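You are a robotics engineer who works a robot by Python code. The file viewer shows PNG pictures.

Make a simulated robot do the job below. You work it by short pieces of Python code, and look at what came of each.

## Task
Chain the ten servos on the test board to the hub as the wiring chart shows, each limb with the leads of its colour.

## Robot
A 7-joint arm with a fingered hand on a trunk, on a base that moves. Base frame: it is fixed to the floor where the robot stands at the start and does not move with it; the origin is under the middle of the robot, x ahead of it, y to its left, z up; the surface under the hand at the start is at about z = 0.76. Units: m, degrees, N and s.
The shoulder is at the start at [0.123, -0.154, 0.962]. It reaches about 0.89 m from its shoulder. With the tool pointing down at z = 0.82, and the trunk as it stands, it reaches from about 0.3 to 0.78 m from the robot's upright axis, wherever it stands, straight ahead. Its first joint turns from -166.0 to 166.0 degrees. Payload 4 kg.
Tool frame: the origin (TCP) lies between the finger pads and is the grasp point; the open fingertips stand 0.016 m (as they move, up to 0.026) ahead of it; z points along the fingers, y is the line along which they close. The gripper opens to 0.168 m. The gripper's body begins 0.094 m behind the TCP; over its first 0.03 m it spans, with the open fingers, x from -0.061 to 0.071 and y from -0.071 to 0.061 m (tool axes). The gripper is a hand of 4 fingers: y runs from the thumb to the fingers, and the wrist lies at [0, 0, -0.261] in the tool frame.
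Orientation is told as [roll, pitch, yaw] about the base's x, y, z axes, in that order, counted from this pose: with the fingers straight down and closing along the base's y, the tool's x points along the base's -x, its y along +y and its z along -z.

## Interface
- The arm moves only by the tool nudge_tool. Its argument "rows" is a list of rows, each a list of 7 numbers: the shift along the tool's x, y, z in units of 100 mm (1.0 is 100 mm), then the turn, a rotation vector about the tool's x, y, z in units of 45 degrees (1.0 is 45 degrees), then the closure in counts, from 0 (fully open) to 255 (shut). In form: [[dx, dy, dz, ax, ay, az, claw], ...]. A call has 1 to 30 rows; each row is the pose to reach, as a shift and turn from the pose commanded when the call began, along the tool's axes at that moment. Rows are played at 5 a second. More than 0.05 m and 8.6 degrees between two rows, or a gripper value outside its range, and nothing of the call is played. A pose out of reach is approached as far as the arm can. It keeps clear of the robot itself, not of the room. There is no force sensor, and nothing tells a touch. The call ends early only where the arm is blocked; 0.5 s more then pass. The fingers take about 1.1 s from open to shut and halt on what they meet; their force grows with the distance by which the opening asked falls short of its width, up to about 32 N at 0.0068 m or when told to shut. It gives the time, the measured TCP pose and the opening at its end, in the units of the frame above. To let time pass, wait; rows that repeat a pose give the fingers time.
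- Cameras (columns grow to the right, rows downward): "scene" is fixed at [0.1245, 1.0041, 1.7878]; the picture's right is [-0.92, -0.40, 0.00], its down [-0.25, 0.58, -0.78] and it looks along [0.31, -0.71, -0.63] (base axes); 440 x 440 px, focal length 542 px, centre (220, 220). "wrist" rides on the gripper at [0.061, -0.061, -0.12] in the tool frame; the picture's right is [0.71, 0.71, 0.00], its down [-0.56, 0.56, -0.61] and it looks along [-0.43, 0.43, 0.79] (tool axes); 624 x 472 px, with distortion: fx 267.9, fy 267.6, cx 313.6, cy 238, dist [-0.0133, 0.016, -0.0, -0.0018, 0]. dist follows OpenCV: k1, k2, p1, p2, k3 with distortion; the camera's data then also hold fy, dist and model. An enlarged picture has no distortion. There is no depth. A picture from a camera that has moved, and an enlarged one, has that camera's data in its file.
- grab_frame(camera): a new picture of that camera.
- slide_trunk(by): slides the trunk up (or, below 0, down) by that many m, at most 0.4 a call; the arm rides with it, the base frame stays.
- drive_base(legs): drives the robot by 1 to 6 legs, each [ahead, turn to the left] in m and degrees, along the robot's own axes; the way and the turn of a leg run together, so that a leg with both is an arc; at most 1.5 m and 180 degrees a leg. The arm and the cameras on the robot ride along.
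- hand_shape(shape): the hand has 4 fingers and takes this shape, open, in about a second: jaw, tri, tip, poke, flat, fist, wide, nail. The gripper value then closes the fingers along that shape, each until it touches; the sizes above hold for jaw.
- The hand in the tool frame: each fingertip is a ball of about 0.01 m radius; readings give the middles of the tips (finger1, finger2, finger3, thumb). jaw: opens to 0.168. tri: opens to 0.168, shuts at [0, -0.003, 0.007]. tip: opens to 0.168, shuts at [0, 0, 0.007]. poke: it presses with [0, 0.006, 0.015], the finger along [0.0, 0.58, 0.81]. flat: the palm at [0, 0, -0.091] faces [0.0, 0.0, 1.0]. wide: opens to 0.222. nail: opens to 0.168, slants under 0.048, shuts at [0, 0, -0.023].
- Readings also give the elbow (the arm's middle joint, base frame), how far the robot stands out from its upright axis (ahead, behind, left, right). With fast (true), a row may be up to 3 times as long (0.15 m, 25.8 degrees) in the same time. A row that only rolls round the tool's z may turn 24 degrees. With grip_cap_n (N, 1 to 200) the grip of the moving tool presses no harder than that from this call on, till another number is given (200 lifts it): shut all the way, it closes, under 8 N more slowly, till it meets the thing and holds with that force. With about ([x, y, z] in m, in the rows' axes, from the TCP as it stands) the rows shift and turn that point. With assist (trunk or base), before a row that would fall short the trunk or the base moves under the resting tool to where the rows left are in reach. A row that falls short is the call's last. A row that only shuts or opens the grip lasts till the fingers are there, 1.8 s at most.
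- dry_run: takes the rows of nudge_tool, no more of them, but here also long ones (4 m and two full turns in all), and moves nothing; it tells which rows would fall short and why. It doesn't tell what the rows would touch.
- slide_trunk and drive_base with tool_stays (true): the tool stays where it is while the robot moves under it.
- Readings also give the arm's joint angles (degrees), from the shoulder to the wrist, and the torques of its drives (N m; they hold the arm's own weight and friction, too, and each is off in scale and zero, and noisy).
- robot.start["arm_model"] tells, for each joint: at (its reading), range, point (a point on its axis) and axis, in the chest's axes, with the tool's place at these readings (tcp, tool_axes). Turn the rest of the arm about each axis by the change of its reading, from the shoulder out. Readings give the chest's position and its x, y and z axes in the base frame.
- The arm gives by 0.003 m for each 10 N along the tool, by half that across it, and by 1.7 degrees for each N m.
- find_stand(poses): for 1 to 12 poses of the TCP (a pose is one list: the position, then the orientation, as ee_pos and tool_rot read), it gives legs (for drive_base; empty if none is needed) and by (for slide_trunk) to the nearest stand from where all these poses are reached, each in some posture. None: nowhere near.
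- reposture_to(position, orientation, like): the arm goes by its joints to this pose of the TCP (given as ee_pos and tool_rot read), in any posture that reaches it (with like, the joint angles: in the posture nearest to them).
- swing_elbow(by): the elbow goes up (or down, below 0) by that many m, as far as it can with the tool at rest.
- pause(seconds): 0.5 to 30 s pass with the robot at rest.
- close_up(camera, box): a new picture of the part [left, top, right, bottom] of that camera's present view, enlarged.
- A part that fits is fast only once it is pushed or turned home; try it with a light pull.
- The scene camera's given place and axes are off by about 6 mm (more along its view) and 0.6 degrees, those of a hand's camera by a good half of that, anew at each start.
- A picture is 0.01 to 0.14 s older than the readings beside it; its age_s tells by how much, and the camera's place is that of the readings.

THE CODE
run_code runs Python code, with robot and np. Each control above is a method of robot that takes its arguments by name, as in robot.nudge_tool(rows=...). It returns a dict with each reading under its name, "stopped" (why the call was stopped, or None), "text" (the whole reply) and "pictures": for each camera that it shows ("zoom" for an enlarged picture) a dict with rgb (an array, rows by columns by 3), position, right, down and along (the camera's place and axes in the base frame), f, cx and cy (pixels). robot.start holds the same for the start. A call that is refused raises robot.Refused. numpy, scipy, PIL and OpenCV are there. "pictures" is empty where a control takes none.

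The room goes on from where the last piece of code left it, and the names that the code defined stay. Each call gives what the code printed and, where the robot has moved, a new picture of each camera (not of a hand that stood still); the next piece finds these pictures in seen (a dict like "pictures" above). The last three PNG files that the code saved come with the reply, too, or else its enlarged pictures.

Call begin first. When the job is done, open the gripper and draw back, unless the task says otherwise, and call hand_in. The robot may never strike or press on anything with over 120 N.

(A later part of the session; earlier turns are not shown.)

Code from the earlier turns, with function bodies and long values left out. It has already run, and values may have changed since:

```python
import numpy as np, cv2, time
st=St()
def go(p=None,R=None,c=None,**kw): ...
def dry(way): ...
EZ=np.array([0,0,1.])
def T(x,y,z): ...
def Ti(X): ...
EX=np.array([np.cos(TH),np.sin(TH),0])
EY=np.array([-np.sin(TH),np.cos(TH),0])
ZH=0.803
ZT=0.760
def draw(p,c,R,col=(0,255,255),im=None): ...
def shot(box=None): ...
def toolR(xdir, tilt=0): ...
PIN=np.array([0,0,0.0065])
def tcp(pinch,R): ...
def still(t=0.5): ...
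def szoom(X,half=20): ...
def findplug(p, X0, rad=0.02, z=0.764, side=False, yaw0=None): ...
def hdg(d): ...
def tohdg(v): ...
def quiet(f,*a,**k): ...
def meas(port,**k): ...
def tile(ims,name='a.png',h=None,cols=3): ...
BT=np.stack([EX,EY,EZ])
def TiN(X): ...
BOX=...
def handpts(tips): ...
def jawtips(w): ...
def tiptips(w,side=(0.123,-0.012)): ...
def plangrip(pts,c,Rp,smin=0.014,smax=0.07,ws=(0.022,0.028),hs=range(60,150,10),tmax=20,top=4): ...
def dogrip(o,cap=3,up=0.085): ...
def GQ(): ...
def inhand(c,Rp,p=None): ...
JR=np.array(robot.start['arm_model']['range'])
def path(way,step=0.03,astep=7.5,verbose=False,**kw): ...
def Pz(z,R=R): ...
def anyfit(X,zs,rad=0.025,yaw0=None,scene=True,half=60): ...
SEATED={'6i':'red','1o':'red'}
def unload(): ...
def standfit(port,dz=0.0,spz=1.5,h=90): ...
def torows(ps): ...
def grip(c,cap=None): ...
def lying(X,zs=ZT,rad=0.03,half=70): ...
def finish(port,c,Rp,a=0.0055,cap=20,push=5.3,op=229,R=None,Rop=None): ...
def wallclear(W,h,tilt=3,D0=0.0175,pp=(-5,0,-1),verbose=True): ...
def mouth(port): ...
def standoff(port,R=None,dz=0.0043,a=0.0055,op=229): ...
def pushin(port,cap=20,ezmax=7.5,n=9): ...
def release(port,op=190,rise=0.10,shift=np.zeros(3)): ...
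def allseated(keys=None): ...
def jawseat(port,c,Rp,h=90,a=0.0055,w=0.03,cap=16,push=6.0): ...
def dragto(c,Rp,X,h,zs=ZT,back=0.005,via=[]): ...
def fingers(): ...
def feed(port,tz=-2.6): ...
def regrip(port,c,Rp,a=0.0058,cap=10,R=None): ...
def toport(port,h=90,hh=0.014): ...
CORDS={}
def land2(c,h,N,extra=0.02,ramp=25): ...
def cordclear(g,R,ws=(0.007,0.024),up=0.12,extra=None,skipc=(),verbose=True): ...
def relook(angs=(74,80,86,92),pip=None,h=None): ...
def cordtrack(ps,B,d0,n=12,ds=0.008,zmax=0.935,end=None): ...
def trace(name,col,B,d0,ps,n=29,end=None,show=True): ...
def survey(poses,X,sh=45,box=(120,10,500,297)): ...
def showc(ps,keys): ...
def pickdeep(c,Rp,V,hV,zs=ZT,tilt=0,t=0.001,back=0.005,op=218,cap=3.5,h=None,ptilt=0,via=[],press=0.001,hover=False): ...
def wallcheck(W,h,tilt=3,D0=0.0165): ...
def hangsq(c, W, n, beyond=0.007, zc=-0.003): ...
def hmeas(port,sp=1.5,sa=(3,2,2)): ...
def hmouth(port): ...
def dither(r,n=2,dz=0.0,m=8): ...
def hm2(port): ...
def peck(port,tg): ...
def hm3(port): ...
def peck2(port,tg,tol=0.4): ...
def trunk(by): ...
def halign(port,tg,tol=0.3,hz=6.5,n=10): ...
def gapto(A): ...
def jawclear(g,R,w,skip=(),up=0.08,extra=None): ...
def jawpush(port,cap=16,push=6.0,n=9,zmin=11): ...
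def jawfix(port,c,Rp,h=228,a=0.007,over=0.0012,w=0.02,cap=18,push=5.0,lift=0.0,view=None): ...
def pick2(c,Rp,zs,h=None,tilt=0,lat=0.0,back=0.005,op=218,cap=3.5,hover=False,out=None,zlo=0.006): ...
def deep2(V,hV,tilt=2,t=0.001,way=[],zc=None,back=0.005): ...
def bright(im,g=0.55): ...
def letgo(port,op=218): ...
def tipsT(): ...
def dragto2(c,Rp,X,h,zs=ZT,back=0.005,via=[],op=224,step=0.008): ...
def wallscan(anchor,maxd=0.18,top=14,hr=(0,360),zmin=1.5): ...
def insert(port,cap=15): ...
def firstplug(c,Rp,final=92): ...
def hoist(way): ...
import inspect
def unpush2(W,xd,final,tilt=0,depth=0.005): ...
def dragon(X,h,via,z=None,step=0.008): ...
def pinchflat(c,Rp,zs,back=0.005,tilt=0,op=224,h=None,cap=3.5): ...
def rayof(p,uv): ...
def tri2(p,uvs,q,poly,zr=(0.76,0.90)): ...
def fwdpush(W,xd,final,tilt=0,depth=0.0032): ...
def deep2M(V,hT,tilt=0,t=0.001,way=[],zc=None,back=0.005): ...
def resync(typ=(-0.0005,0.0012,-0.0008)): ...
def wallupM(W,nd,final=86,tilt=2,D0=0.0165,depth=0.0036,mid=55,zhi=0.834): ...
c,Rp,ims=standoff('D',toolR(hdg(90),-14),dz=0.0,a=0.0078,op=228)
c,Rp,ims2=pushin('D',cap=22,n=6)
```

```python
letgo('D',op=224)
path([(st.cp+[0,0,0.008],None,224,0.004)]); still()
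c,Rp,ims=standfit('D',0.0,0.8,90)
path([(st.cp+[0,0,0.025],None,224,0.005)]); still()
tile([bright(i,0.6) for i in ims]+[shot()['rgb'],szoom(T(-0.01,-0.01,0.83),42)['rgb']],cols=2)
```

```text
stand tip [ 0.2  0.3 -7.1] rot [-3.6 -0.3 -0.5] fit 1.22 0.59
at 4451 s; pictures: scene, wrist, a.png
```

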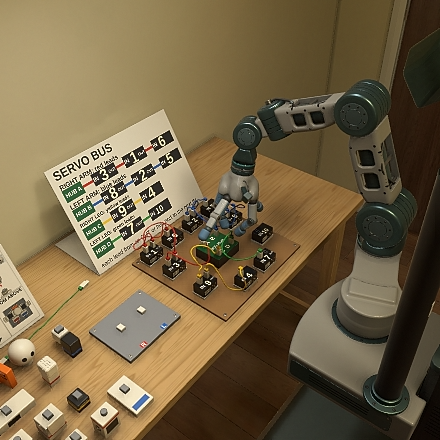

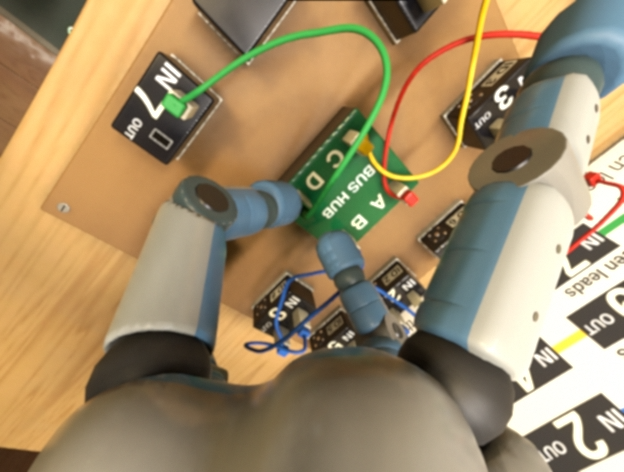

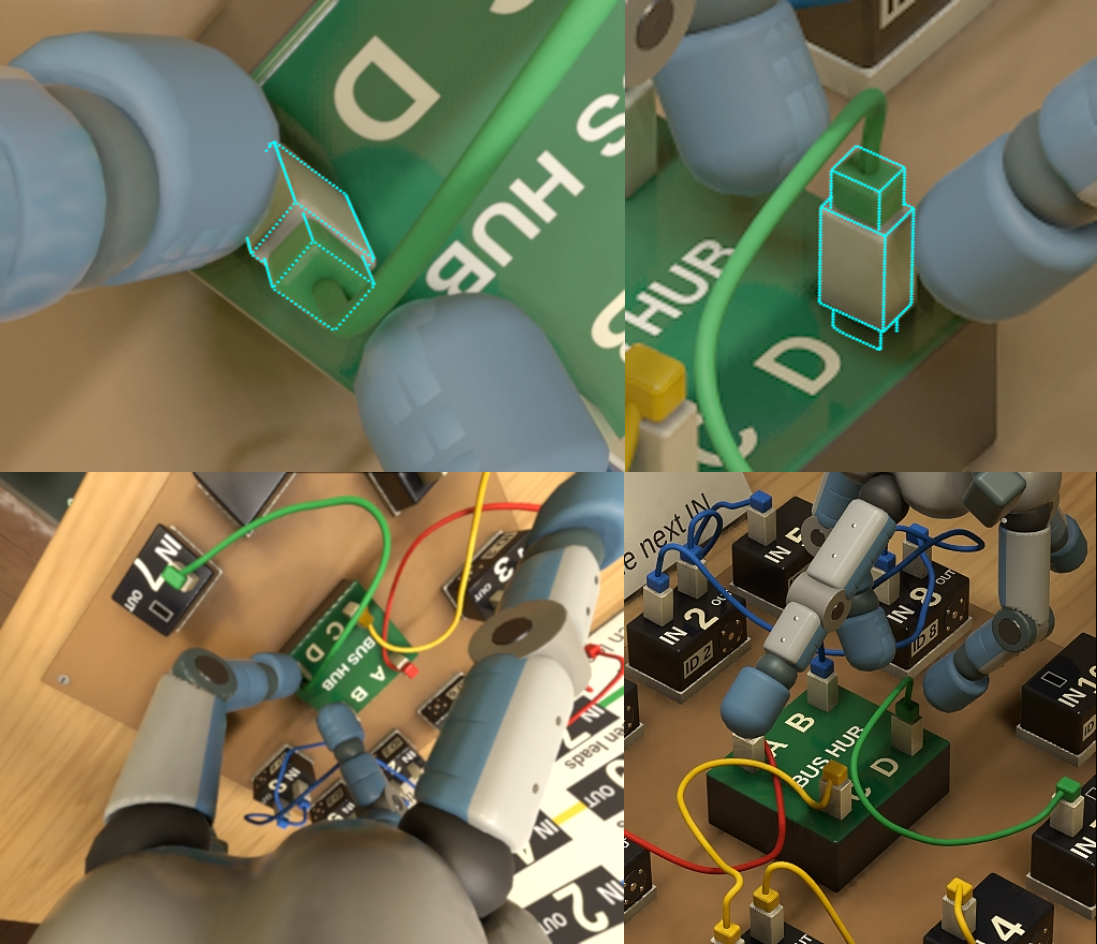

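```python
SEATED['D']='green'
a=bright(shot([230,220,450,386])['rgb'],0.8); b=bright(szoom(T(0.025,-0.05,0.86),22)['rgb'],0.8)
path([(st.cp+[0,0,0.02],None,224,0.005)]); still()
tile([a,b,bright(shot([230,200,450,366])['rgb'],0.8),bright(szoom(T(0.025,-0.05,0.86),22)['rgb'],0.8)],cols=2)
```

```text
at 4452 s; pictures: scene, wrist, a.png
```

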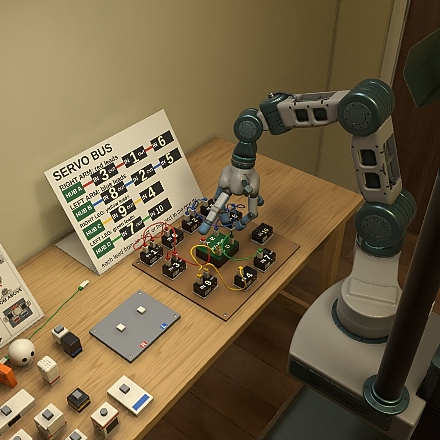

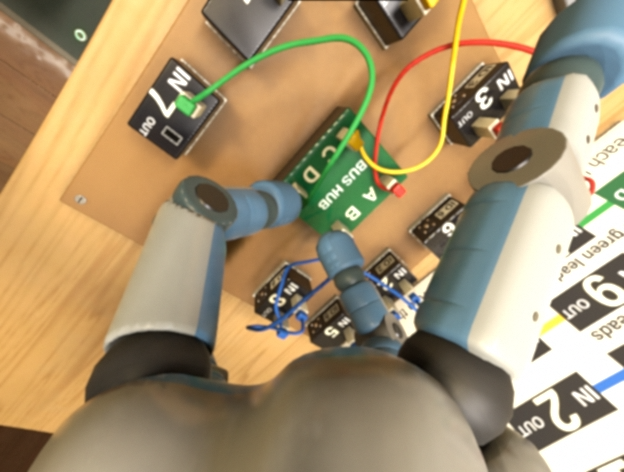

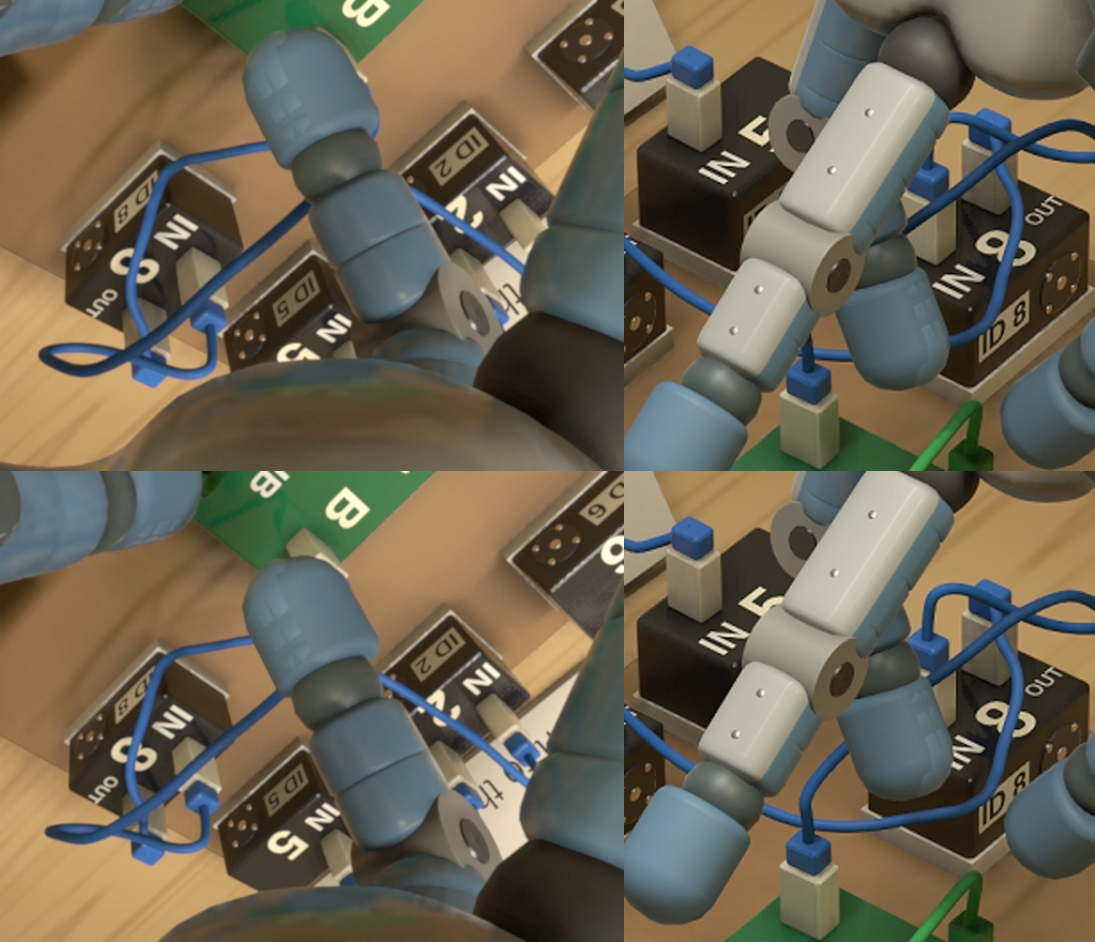

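```python
path([(st.cp+[0,0,0.05],None,218,0.012),(T(-0.03,0.10,1.02),toolR(hdg(90)),218,0.025),(T(0.05,0.30,1.03),toolR(hdg(90)),218,0.025)]); still()
print(st.r['joint angles'])
ims=allseated(['A','B','C','D','7i','4i','8i','8o','9i','9o'])
tile([szoom(T(0.15,0.42,0.77),62)['rgb'],szoom(T(0.16,0.55,0.77),30)['rgb'],shot()['rgb'],szoom(T(0.0,0.0,0.81),62)['rgb']],cols=2)
```

```text
[-12.5, -26.5, 22.7, 60.1, 2.1, 97.2, 37.5]
A seat dz 1.3 tilt [-1.1 -6.7  5.4] fit 1.01 0.62
B seat dz -0.5 tilt [-1.2 -2.1  1.2] fit 1.18 0.68
C seat dz -0.5 tilt [-1.9 -1.2  0.1] fit 1.17 0.49
D seat dz -0.2 tilt [ 0.5 -1.1  0.5] fit 1.28 0.75
7i seat dz -0.3 tilt [-0.4 -1.5  0.5] fit 1.28 0.68
4i seat dz -0.3 tilt [ 0.4 -0.8 -0.1] fit 1.06 0.46
8i seat dz -0.1 tilt [-0.8 -1.7  0.7] fit 1.5 0.52
8o seat dz -0.2 tilt [-0.2 -1.7  1. ] fit 1.13 0.28
9i seat dz 0.0 tilt [-2.6 -0.3  0.5] fit 1.23 0.79
9o seat dz -0.1 tilt [-0.7 -0.3  0.1] fit 1.06 0.74
at 4458 s; pictures: scene, wrist, a.png
```

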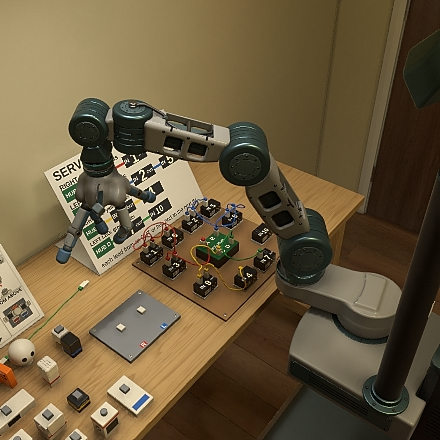

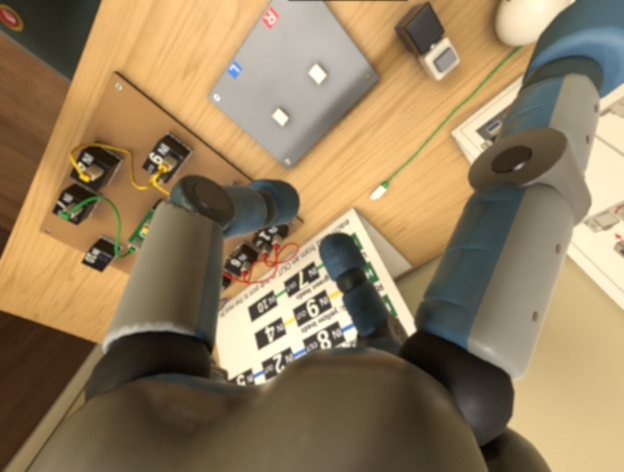

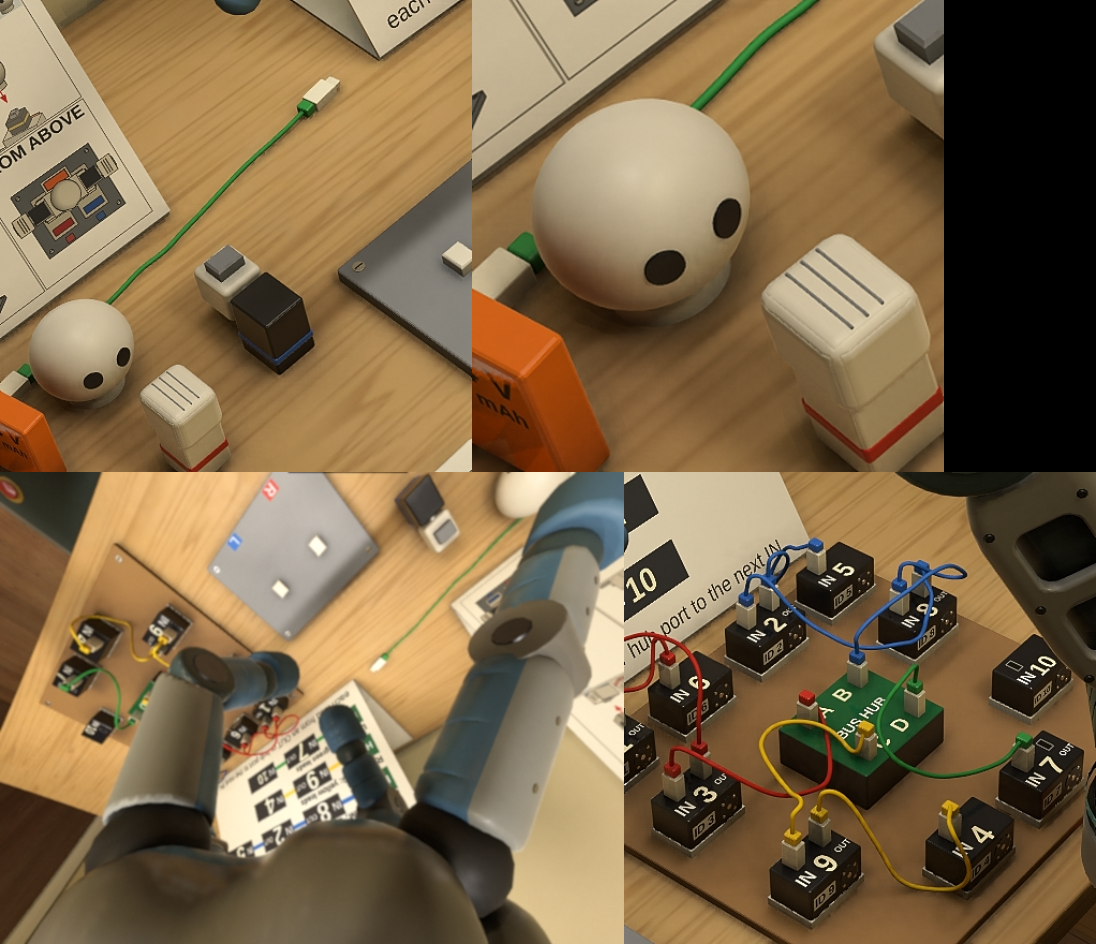

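```python
go(T(0.12,0.34,0.99),toolR(hdg(90)),step=0.02); still()
pW=shot([190,20,560,300]); 
go(T(0.15,0.42,1.0),toolR(hdg(100)),step=0.02); still(); print(st.r['joint angles'])
pW2=shot([190,0,560,280]); zS=szoom(T(0.17,0.38,0.78),70)
tile([pW['rgb'],pW2['rgb'],zS['rgb']],cols=3)
print([ (np.round(lo,3),np.round(hi,3)) for lo,hi in BOX][-4:]); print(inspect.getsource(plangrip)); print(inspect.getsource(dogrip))
```

```text
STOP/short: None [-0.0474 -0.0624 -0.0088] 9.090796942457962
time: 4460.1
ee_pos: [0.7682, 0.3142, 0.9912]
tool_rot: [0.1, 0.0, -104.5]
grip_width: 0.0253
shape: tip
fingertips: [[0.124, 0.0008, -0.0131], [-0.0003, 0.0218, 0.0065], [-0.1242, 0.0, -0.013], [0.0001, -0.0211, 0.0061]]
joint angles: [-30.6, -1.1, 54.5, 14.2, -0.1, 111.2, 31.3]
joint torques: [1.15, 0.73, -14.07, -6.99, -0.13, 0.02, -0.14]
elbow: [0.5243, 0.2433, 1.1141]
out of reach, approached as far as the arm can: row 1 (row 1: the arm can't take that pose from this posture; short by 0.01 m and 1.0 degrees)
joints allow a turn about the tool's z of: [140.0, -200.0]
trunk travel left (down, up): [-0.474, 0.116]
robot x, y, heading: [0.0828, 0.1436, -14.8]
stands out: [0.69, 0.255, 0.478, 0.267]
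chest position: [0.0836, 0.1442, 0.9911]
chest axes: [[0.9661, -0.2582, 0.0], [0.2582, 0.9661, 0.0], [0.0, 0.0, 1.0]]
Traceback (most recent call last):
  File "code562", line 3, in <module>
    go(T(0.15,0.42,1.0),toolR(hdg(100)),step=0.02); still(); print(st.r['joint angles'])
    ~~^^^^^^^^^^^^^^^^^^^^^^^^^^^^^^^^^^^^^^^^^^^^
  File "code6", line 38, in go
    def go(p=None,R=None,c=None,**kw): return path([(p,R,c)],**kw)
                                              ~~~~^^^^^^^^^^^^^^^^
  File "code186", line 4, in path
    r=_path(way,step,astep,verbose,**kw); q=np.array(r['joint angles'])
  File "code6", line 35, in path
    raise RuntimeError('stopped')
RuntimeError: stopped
at 4460 s; pictures: scene, wrist, 6576_zoom.png
```

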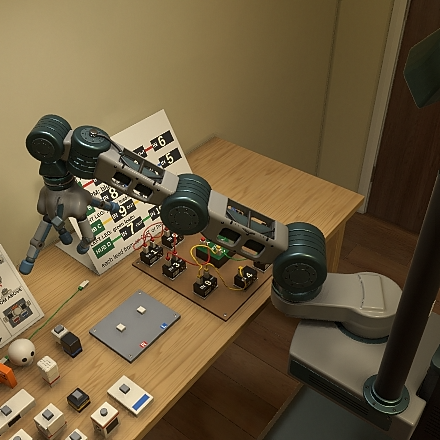

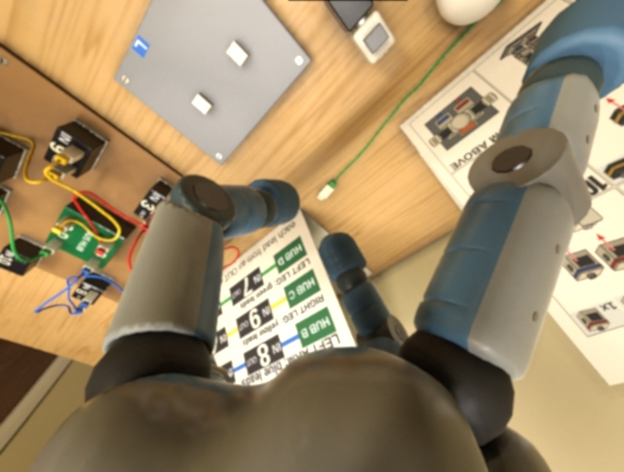

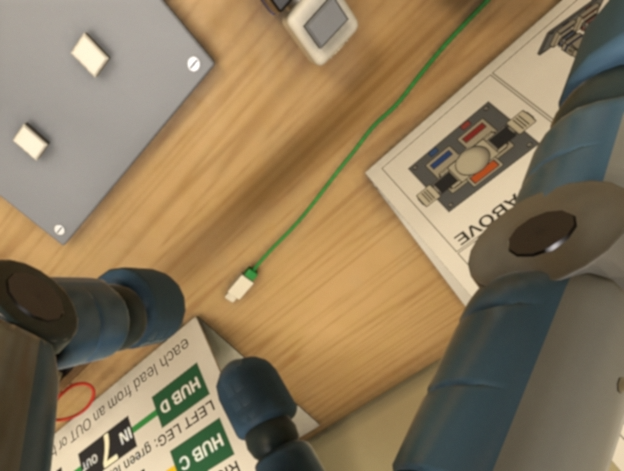

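```python
def onplane(p,uv,z):
    d=rayof(p,uv); return p['position']+d*(z-p['position'][2])/d[2]
for nm,uv in dict(plug=(241,284),chartcorner=(197,318),chartback=(317,425),leaflet=(367,174),c1=(300,218),c2=(365,135),c3=(420,75),c4=(485,3),plateA=(64,244),plateB=(213,62),part=(320,64)).items():
    print(nm,np.round(Ti(onplane(pW,uv,0.762))*1000))
go(T(0.08,0.30,0.96),toolR(hdg(90)),step=0.02); still(); resync()
```

```text
plug [203. 299. 762.]
chartcorner [200. 248. 762.]
chartback [387. 242. 762.]
leaflet [203. 425. 762.]
c1 [193. 370. 762.]
c2 [179. 438. 762.]
c3 [174. 484. 762.]
c4 [169. 530. 762.]
plateA [ 75. 222. 762.]
plateB [ 73. 393. 762.]
part [123. 441. 762.]
[[1.3, 0.7, -2.6], [-0.4, 2.1, -0.6], [0.7, 0.8, -1.7], [0.3, 1.1, -1.9], [0.1, 0.6, -0.1]] [-0.06  0.02  0.01]
at 4468 s; pictures: scene, wrist
```

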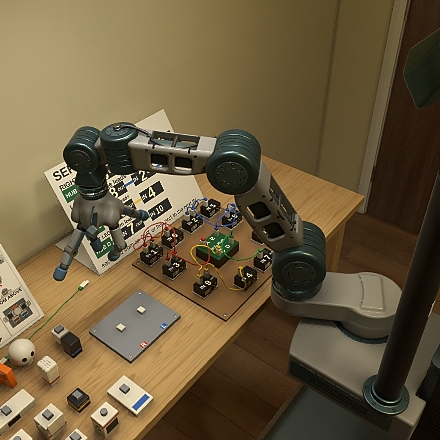

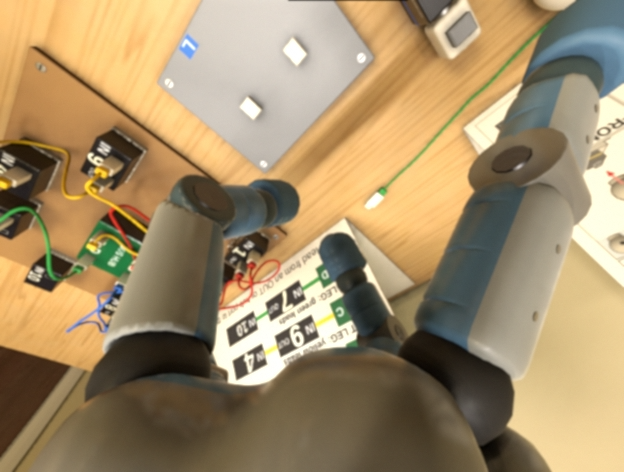

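```python
c,Rp,ims=anyfit(T(0.203,0.299,0.764),ZT,rad=0.02,half=45)
zS=szoom(T(0.2,0.33,0.83),75)
for h in (86,266):
    R=toolR(hdg(h),0); g=c.copy(); g[2]=ZT+0.0103
    print(h,dry([(tcp(g+[0,0,0.10],R),R),(tcp(g+[0,0,0.05],R),R),(tcp(g,R),R)]))
pW3=shot()
tile(ims+[zS['rgb'],pW3['rgb']],cols=2); print(zS['rgb'].shape)
```

```text
plug [0.2026 0.2989 0.7637] hdg -80.5 slope 1.4 width elev 3.3 normal elev 86.4
  fit 1.46 2.41 side False
86 would fall short: row 1 (row 1: the arm can't take that pose from this posture; short by 0.007 m and 0.0 degrees; another posture of the arm reaches the last pose; with assist the robot looks for a place from which the rows are in reach)
fingertips at the last pose, as now bent (base frame): [[0.875, 0.364, 0.789], [0.855, 0.24, 0.77], [0.793, 0.13, 0.789], [0.814, 0.254, 0.77]]
266 would fall short: row 1 (row 1: the arm can't take that pose from this posture; short by 0.003 m and 3.0 degrees; another posture of the arm reaches the last pose; with assist the robot looks for a place from which the rows are in reach)
fingertips at the last pose, as now bent (base frame): [[0.793, 0.13, 0.789], [0.813, 0.254, 0.77], [0.875, 0.364, 0.789], [0.854, 0.24, 0.77]]
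(440, 440, 3)
at 4468 s; pictures: scene, wrist, a.png
```

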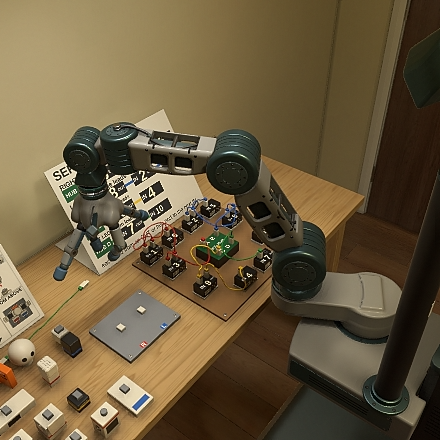

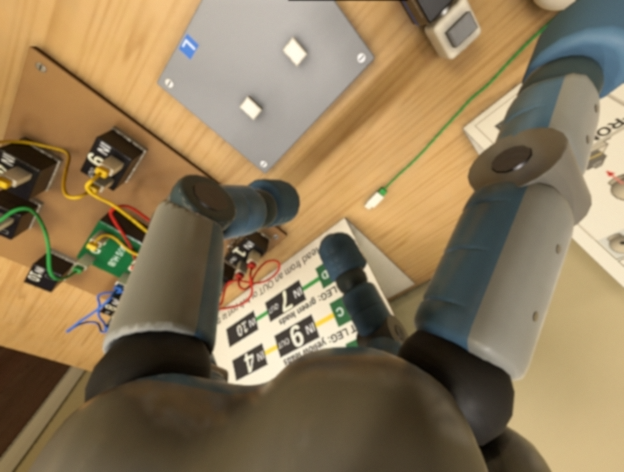

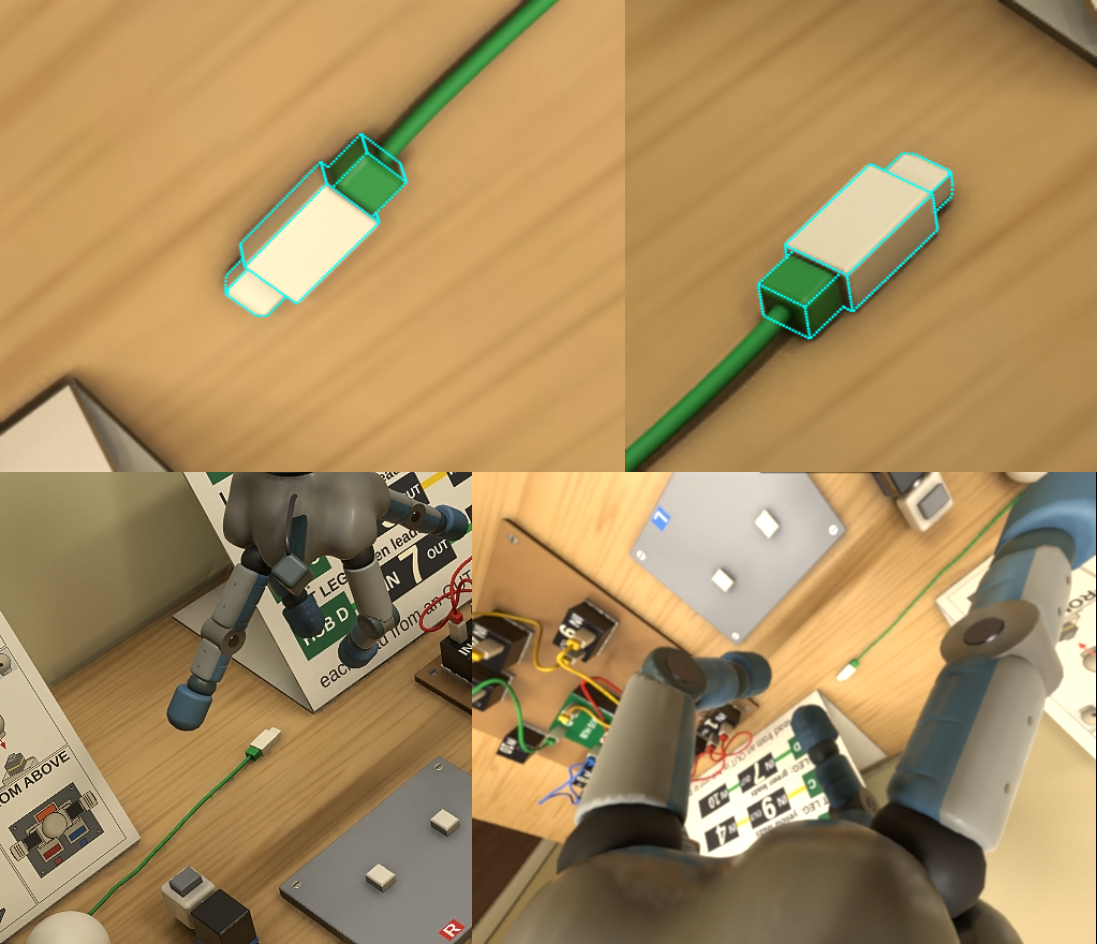

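```python
def onY(p,uv,y):
    d=rayof(p,uv); o=Ti(p['position']); dd=BT@d; return o+dd*(y-o[1])/dd[1]
k=440/471
for nm,uv,y in (('ch0',(312,238),0.248),('ch1',(245,118),0.246),('ch2',(183,2),0.244),('lf0',(139,370),0.425),('lf1',(70,255),0.425),('lf2',(2,143),0.425)):
    print(nm,np.round(onY(zS,np.array(uv)*k,y)*1000))
print(np.round(Ti(onplane(zS,np.array((312,238))*k,0.761))*1000),np.round(Ti(onplane(zS,np.array((139,370))*k,0.761))*1000))
```

```text
ch0 [201. 248. 761.]
ch1 [262. 246. 861.]
ch2 [315. 244. 955.]
lf0 [206. 425. 754.]
lf1 [256. 425. 850.]
lf2 [304. 425. 938.]
[202. 248. 761.] [200. 428. 761.]
at 4468 s; pictures: none, as the robot has not moved
```

```python
def sheetdist(H):
    Q=TiN(H); out=[]
    for x0,s,ye,sg in ((0.201,0.59,0.248,1),(0.200,0.57,0.427,-1)):
        a=-(Q[:,0]-x0-s*(Q[:,2]-0.761))/np.hypot(1,s); b=sg*(Q[:,1]-ye)
        out.append(np.where((a>0)&(b>0),np.hypot(a,b),np.maximum(a,b)))
    return np.array(out)
def sheetclear(g,R,tips):
    P,Rr,F=handpts(tips); P=np.r_[P,[[0.061,-0.061,-0.12]]]; Rr=np.r_[Rr,0.02]; F=np.r_[F,5]; H=tcp(g,R)+P@R.T; D=sheetdist(H)-Rr
    tb=(H[:,2]-ZT-Rr)
    return [int(round(D[0].min()*1000)),int(round(D[1].min()*1000)),[int(round(tb[F==k].min()*1000)) for k in (0,2)]]
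g=c.copy(); g[2]=ZT+0.0105
for h in (84,88,92,96,99):
    for t in (0,-2):
        R=toolR(hdg(h),t); print('tip',h,t,sheetclear(g,R,tiptips(0.022)),sheetclear(g,R,tiptips(0.008,(0.11,-0.0025))))
for h in (99,110,120,135,144):
    R=toolR(hdg(h)); print('jaw',h,sheetclear(g,R,jawtips(0.04)),sheetclear(g,R,jawtips(0.02)))
```

```text
tip 84 0 [14, -4, [19, 19]] [8, 8, [9, 9]]
tip 84 -2 [12, -3, [23, 14]] [6, 9, [13, 5]]
tip 88 0 [6, -1, [19, 19]] [1, 8, [9, 9]]
tip 88 -2 [4, 1, [23, 14]] [-1, 9, [13, 5]]
tip 92 0 [-1, 6, [19, 19]] [-5, 11, [9, 9]]
tip 92 -2 [-3, 8, [23, 14]] [-7, 12, [13, 5]]
tip 96 0 [-8, 13, [19, 19]] [-12, 15, [9, 9]]
tip 96 -2 [-11, 15, [23, 14]] [-14, 17, [13, 5]]
tip 99 0 [-14, 19, [19, 19]] [-17, 19, [9, 9]]
tip 99 -2 [-16, 21, [23, 14]] [-19, 21, [13, 5]]
jaw 99 [-4, 53, [0, 0]] [-2, 57, [0, 0]]
jaw 110 [-11, 63, [0, 0]] [-9, 66, [0, 0]]
jaw 120 [-18, 74, [0, 0]] [-16, 75, [0, 0]]
jaw 135 [-14, 63, [0, 0]] [-9, 68, [0, 0]]
jaw 144 [-5, 56, [0, 0]] [-1, 61, [0, 0]]
at 4468 s; pictures: none, as the robot has not moved
```

```python
FT=np.array([0.124,0,-0.0127]); Rk=toolR(hdg(2),17)
def fpos(X,R=Rk): return X-R@FT
y0=0.303
print(dry([(T(0.04,0.30,0.92),toolR(hdg(45),8)),(fpos(T(0.17,y0,0.85)),Rk),(fpos(T(0.227,y0,0.80)),Rk),(fpos(T(0.227,y0,0.771)),Rk),(fpos(T(0.17,y0,0.771)),Rk)]))
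print(sheetclear(fpos(T(0.227,y0,0.771))+Rk@PIN,Rk,tiptips(0.022)))
path([(T(0.04,0.30,0.93),toolR(hdg(45),8),225,0.02),(fpos(T(0.17,y0,0.85)),Rk,225,0.02)]); still(); print(tipsT(),st.r['joint angles'])
```

```text
every row is in reach
fingertips at the last pose, as now bent (base frame): [[0.804, 0.26, 0.77], [0.678, 0.267, 0.789], [0.573, 0.315, 0.843], [0.688, 0.309, 0.789]]
[43, 74, [0, 72]]
[[170, 305, 847], [46, 281, 866], [-67, 297, 921], [44, 320, 866]] [-66.1, 45.9, 53.7, 42.4, 27.8, 101.4, 80.6]
at 4471 s; pictures: scene, wrist
```

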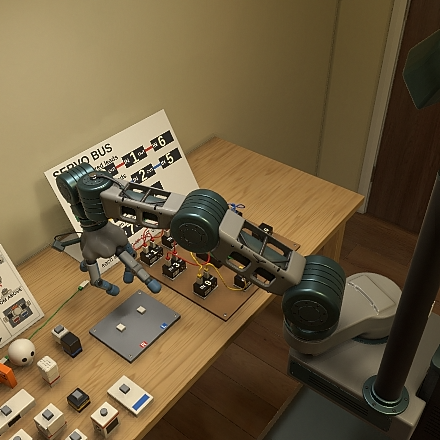

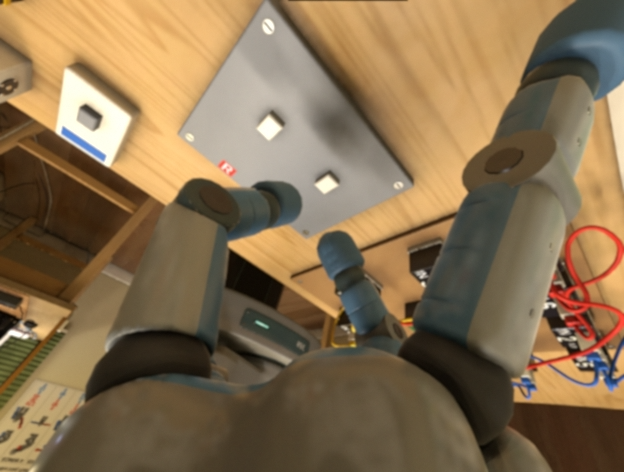

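```python
print(Ti(st.p), Ti(st.cp), Ti(c), tohdg(Rp[:,0]), FT, y0, st.w)
```

```text
[0.0475 0.3005 0.8723] [0.0478 0.2987 0.8741] [0.2026 0.2989 0.7637] -80.51490735255447 [ 0.124   0.     -0.0127] 0.303 0.0199
at 4471 s; pictures: none, as the robot has not moved
```

```python
from PIL import Image
p=robot.grab_frame(camera='wrist')['pictures']['wrist']; Image.fromarray(p['rgb']).save('w.png')
p=robot.grab_frame(camera='scene')['pictures']['scene']; Image.fromarray(p['rgb']).resize((880,880)).save('s.png')
z=szoom(T(0.18,0.33,0.77),50); Image.fromarray(z['rgb']).save('z.png')
```

```text
at 4471 s; pictures: w.png, s.png, z.png
```

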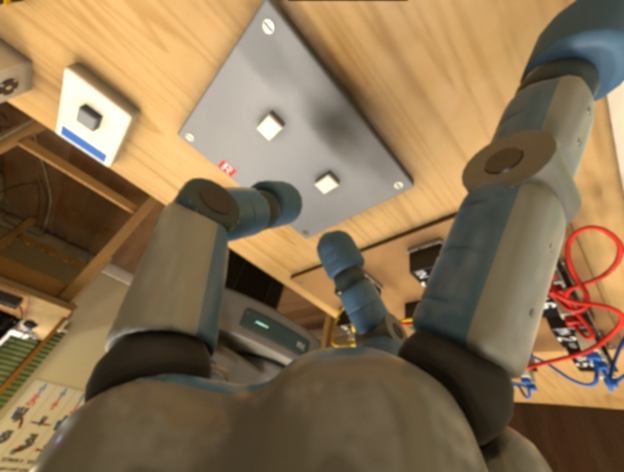

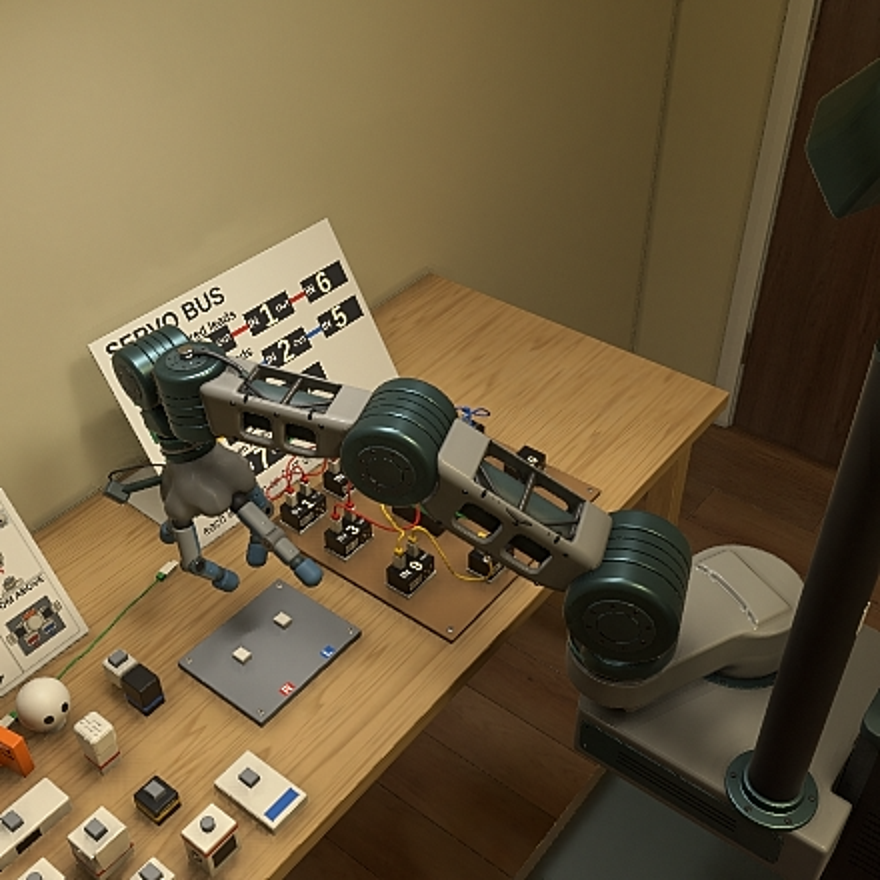

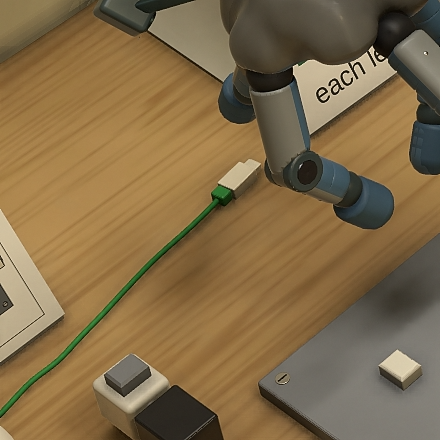

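```python
path([(fpos(T(0.227,y0,0.80)),Rk,225,0.012)]); still(); print(tipsT(), np.round(BT@(st.p-st.cp)*1000,1))
z1=szoom(T(0.205,0.30,0.775),30)
e=st.p-st.cp
path([(fpos(T(0.227,y0,0.776))-e*[1,1,0],Rk,225,0.005)]); still(); print(tipsT(), np.round(BT@(st.p-st.cp)*1000,1))
z2=szoom(T(0.205,0.30,0.775),30)
tile([z1['rgb'],z2['rgb']])
```

```text
[[226, 306, 798], [103, 281, 817], [-11, 297, 872], [101, 320, 817]] [-1.   2.2 -0.9]
[[228, 304, 772], [105, 279, 792], [-9, 295, 846], [103, 318, 792]] [ 0.2  2.1 -2.4]
at 4475 s; pictures: scene, wrist, a.png
```

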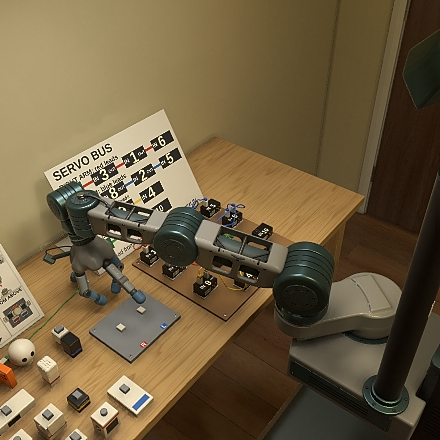

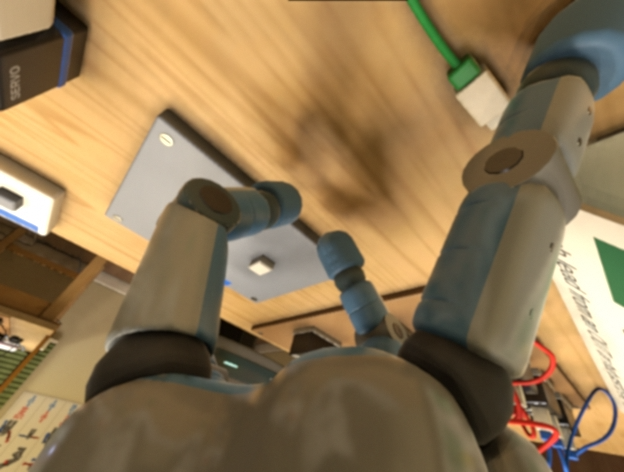

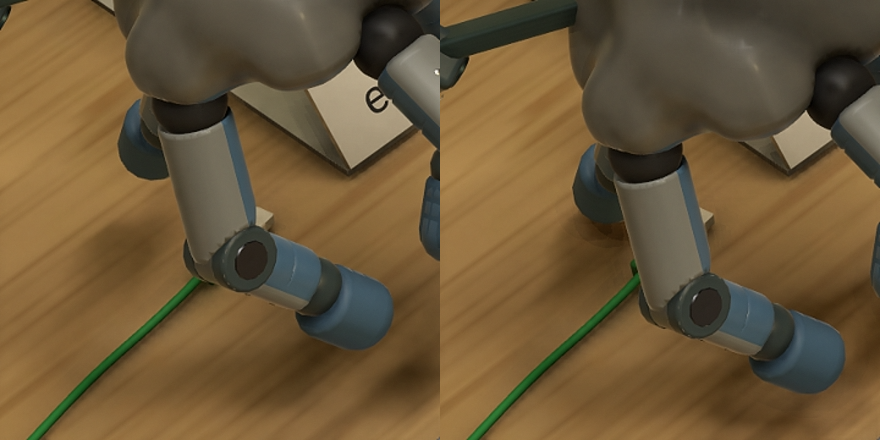

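```python
p0=st.cp.copy()
path([(p0-0.025*EX-0.002*EY,Rk,225,0.003)]); still(); print(tipsT(), np.round(BT@(st.p-st.cp)*1000,1))
z1=shot()
path([(p0-0.046*EX-0.002*EY,Rk,225,0.003)]); still(); print(tipsT(), np.round(BT@(st.p-st.cp)*1000,1))
z2=szoom(T(0.18,0.31,0.775),30)
tile([z1['rgb'],z2['rgb']])
```

```text
[[203, 301, 774], [80, 277, 791], [-34, 293, 846], [78, 316, 791]] [ 0.3  2.  -2.8]
[[182, 300, 777], [58, 276, 794], [-55, 292, 849], [56, 315, 794]] [-0.3  1.4  0.2]
at 4480 s; pictures: scene, wrist, a.png
```

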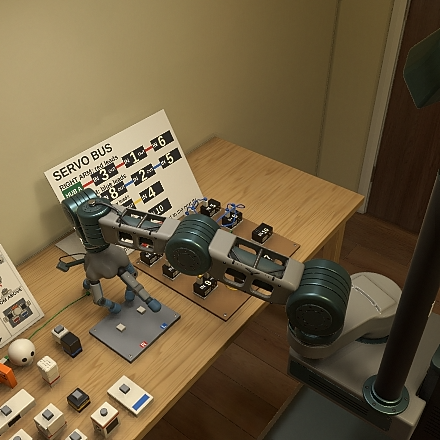

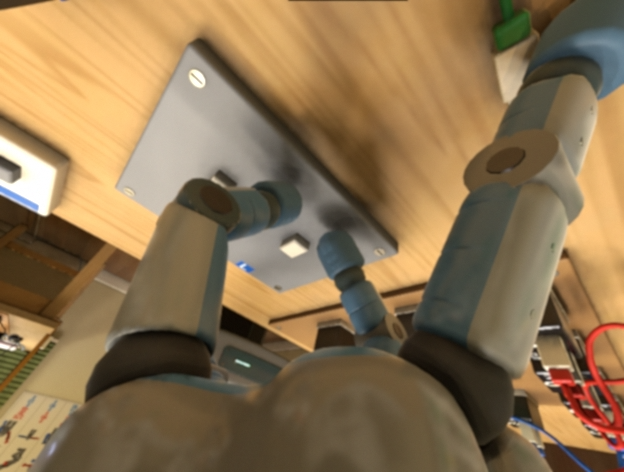

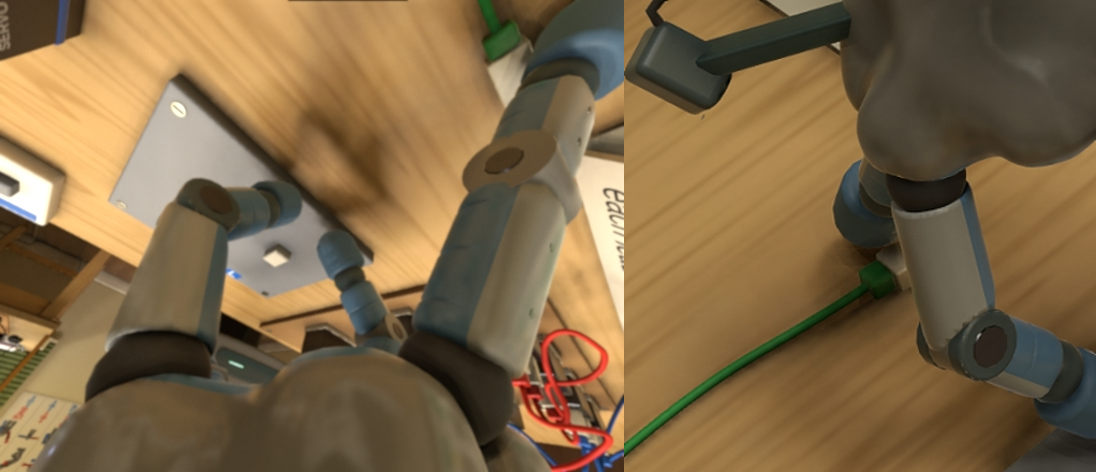

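```python
path([(st.cp+0.004*EX+0.004*EZ,Rk,225,0.003),(st.cp+0.004*EX+0.03*EZ,Rk,225,0.008),(st.cp-0.01*EX+0.08*EZ,Rk,225,0.015)]); still()
z=szoom(T(0.17,0.33,0.77),45)
c,Rp=quiet(findplug,szoom(T(0.168,0.296,0.764),25),T(0.168,0.296,0.764),0.02,ZT+0.004)
z2=szoom(c,15); print(Ti(c),tohdg(Rp[:,0]), st.r['joint angles'] if hasattr(st,'r') else '')
tile([z['rgb'],draw(z2,c,Rp)])
```

```text
[0.1685 0.2985 0.764 ] -99.93346815164449 [-65.2, 45.6, 53.0, 42.5, 25.7, 101.9, 82.1]
at 4483 s; pictures: scene, wrist, a.png
```

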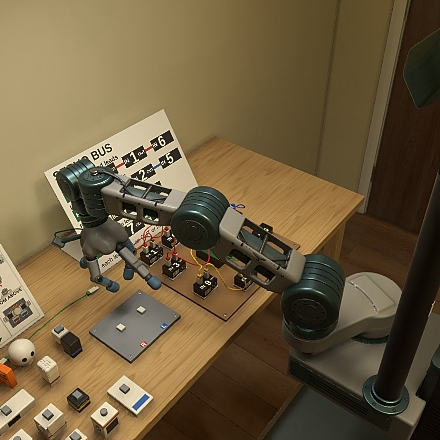

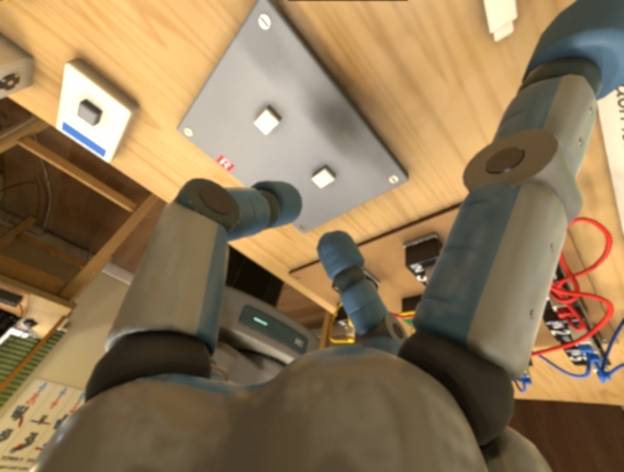

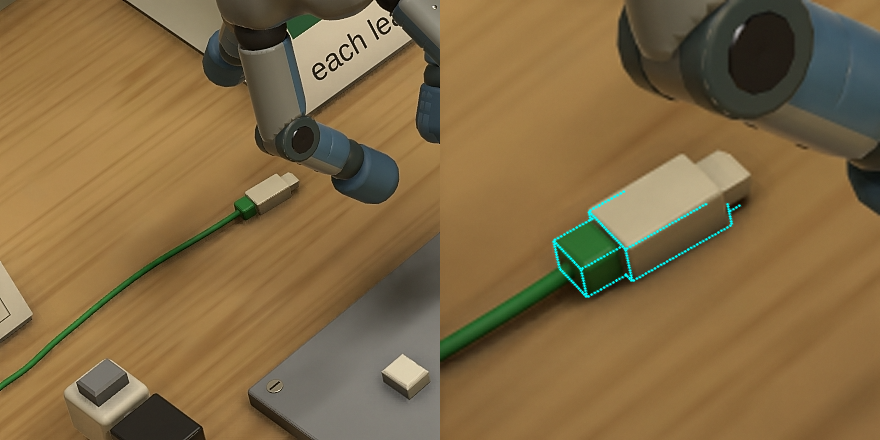

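```python
g=c-0.005*Rp[:,0]; g[2]=ZT+0.0103
for h in (255,260,265,270,275,80,90):
    R=toolR(hdg(h)); 
    print(h, sheetclear(g,R,st.tips), np.round(Ti(tcp(g,R)+R@np.array([0.124,0,-0.0127]))*1000), np.round(Ti(tcp(g,R)+R@np.array([-0.124,0,-0.0127]))*1000))
R=toolR(hdg(262))
print(dry([(T(0.06,0.28,0.93),toolR(hdg(0))),(T(0.06,0.28,0.93),toolR(hdg(310))),(T(0.08,0.28,0.93),R),(tcp(g,R)+[0,0,0.09],R),(tcp(g,R),R)]))
print(JR)
print({k:np.round(TiN(np.array(v))[::max(1,len(v)//8)]*1000).astype(int).tolist() for k,v in CORDS.items() if k[0]=='R'})
```

```text
255 [28, 3, [20, 20]] [137. 184. 790.] [201. 423. 790.]
260 [34, 12, [20, 20]] [148. 181. 790.] [191. 426. 790.]
265 [29, 21, [20, 20]] [159. 180. 790.] [180. 427. 790.]
270 [24, 31, [20, 20]] [169. 179. 790.] [169. 427. 790.]
275 [19, 40, [20, 20]] [180. 180. 790.] [159. 427. 790.]
80 [32, 12, [20, 20]] [191. 426. 790.] [148. 181. 790.]
90 [32, 31, [20, 20]] [169. 427. 790.] [169. 179. 790.]
every row is in reach
fingertips at the last pose, as now bent (base frame): [[0.754, 0.147, 0.789], [0.785, 0.268, 0.769], [0.852, 0.374, 0.789], [0.821, 0.252, 0.769]]
[[-164.  164.]
 [-135.  135.]
 [ -84.  118.]
 [   2.  147.]
 [ -84.   84.]
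 [-115.  115.]
 [-172.  172.]]
{'R2': [[52, 112, 830], [56, 104, 852], [64, 94, 872], [84, 82, 875], [105, 74, 868], [128, 71, 861], [149, 76, 851], [159, 96, 845], [152, 119, 845], [137, 137, 843]], 'R1': [[52, 139, 830], [42, 138, 850], [19, 137, 853], [-3, 130, 846], [-20, 118, 835], [-32, 99, 828], [-32, 76, 822], [-19, 57, 815], [-3, 41, 808], [13, 26, 804]]}
at 4483 s; pictures: scene, wrist
```

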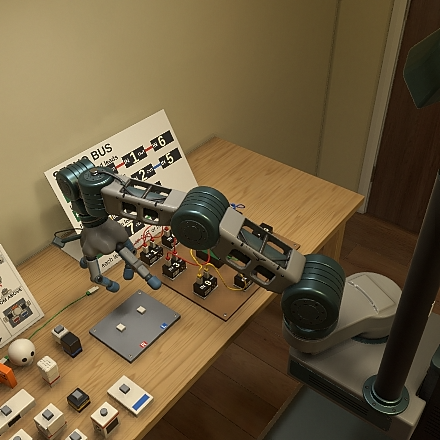

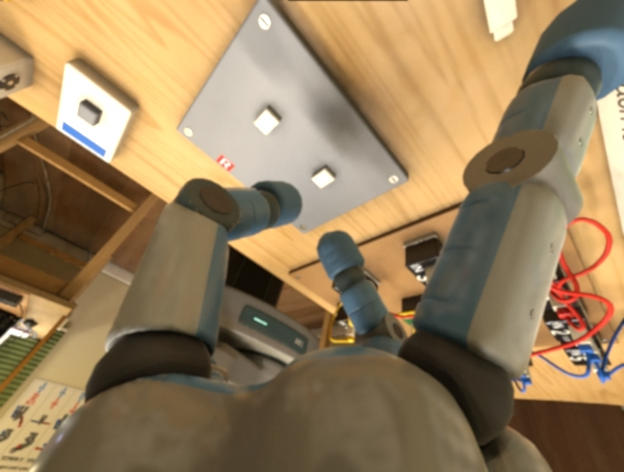

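```python
R85=toolR(hdg(85))
path([(T(0.07,0.29,0.90),toolR(hdg(10)),225,0.015),(T(0.09,0.29,0.90),R85,225,0.015)],astep=7); still(); print(st.r['joint angles'])
W=[(tcp(g,R85),R85),(T(0.172,0.295,0.80),R85),(T(0.178,0.26,0.865),R85),(T(0.18,0.245,0.92),R85),(T(0.16,0.255,1.0),R85),(T(0.13,0.255,1.06),R85),(T(0.08,0.22,1.14),toolR(hdg(70))),(T(0.02,0.12,1.19),toolR(hdg(50))),(T(0.0,-0.05,1.19),toolR(hdg(20))),(T(0.04,-0.25,1.19),toolR(hdg(-10))),(T(0.10,-0.33,1.15),toolR(hdg(-17))),(T(0.10,-0.33,1.06),toolR(hdg(-17))),(T(-0.13,-0.215,0.79),toolR(hdg(-17)))]
print(dry(W))
for p_,R_ in W[:6]: print(np.round(Ti(p_),3),sheetclear(p_+R_@PIN,R_,st.tips), cordclear(p_+R_@PIN,R_,up=0.001))
```

```text
[-80.3, 65.3, 51.6, 38.2, 9.3, 90.1, 11.2]
would fall short: row 6, 7, 8, 9, 10, 11, 12 (row 6: joint 6 at its end (1 is at the shoulder); short by 0.023 m and 0.0 degrees; another posture of the arm reaches the last pose; with assist the robot looks for a place from which the rows are in reach)
fingertips at the last pose, as now bent (base frame): [[0.481, -0.226, 0.802], [0.366, -0.177, 0.782], [0.272, -0.093, 0.802], [0.387, -0.143, 0.782]]
  cords f1,f2,f3,th,palm {}
[0.169 0.303 0.777] [37, 21, [20, 20]] 25
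  cords f1,f2,f3,th,palm {}
[0.172 0.295 0.8  ] [30, 31, [43, 43]] 25
  cords f1,f2,f3,th,palm {}
[0.178 0.26  0.865] [21, 70, [108, 108]] 25
  cords f1,f2,f3,th,palm {}
[0.18  0.245 0.92 ] [47, 100, [163, 163]] 25
  cords f1,f2,f3,th,palm {}
[0.16  0.255 1.   ] [105, 147, [243, 243]] 25
  cords f1,f2,f3,th,palm {}
[0.13  0.255 1.06 ] [161, 201, [303, 303]] 25
at 4487 s; pictures: scene, wrist
```

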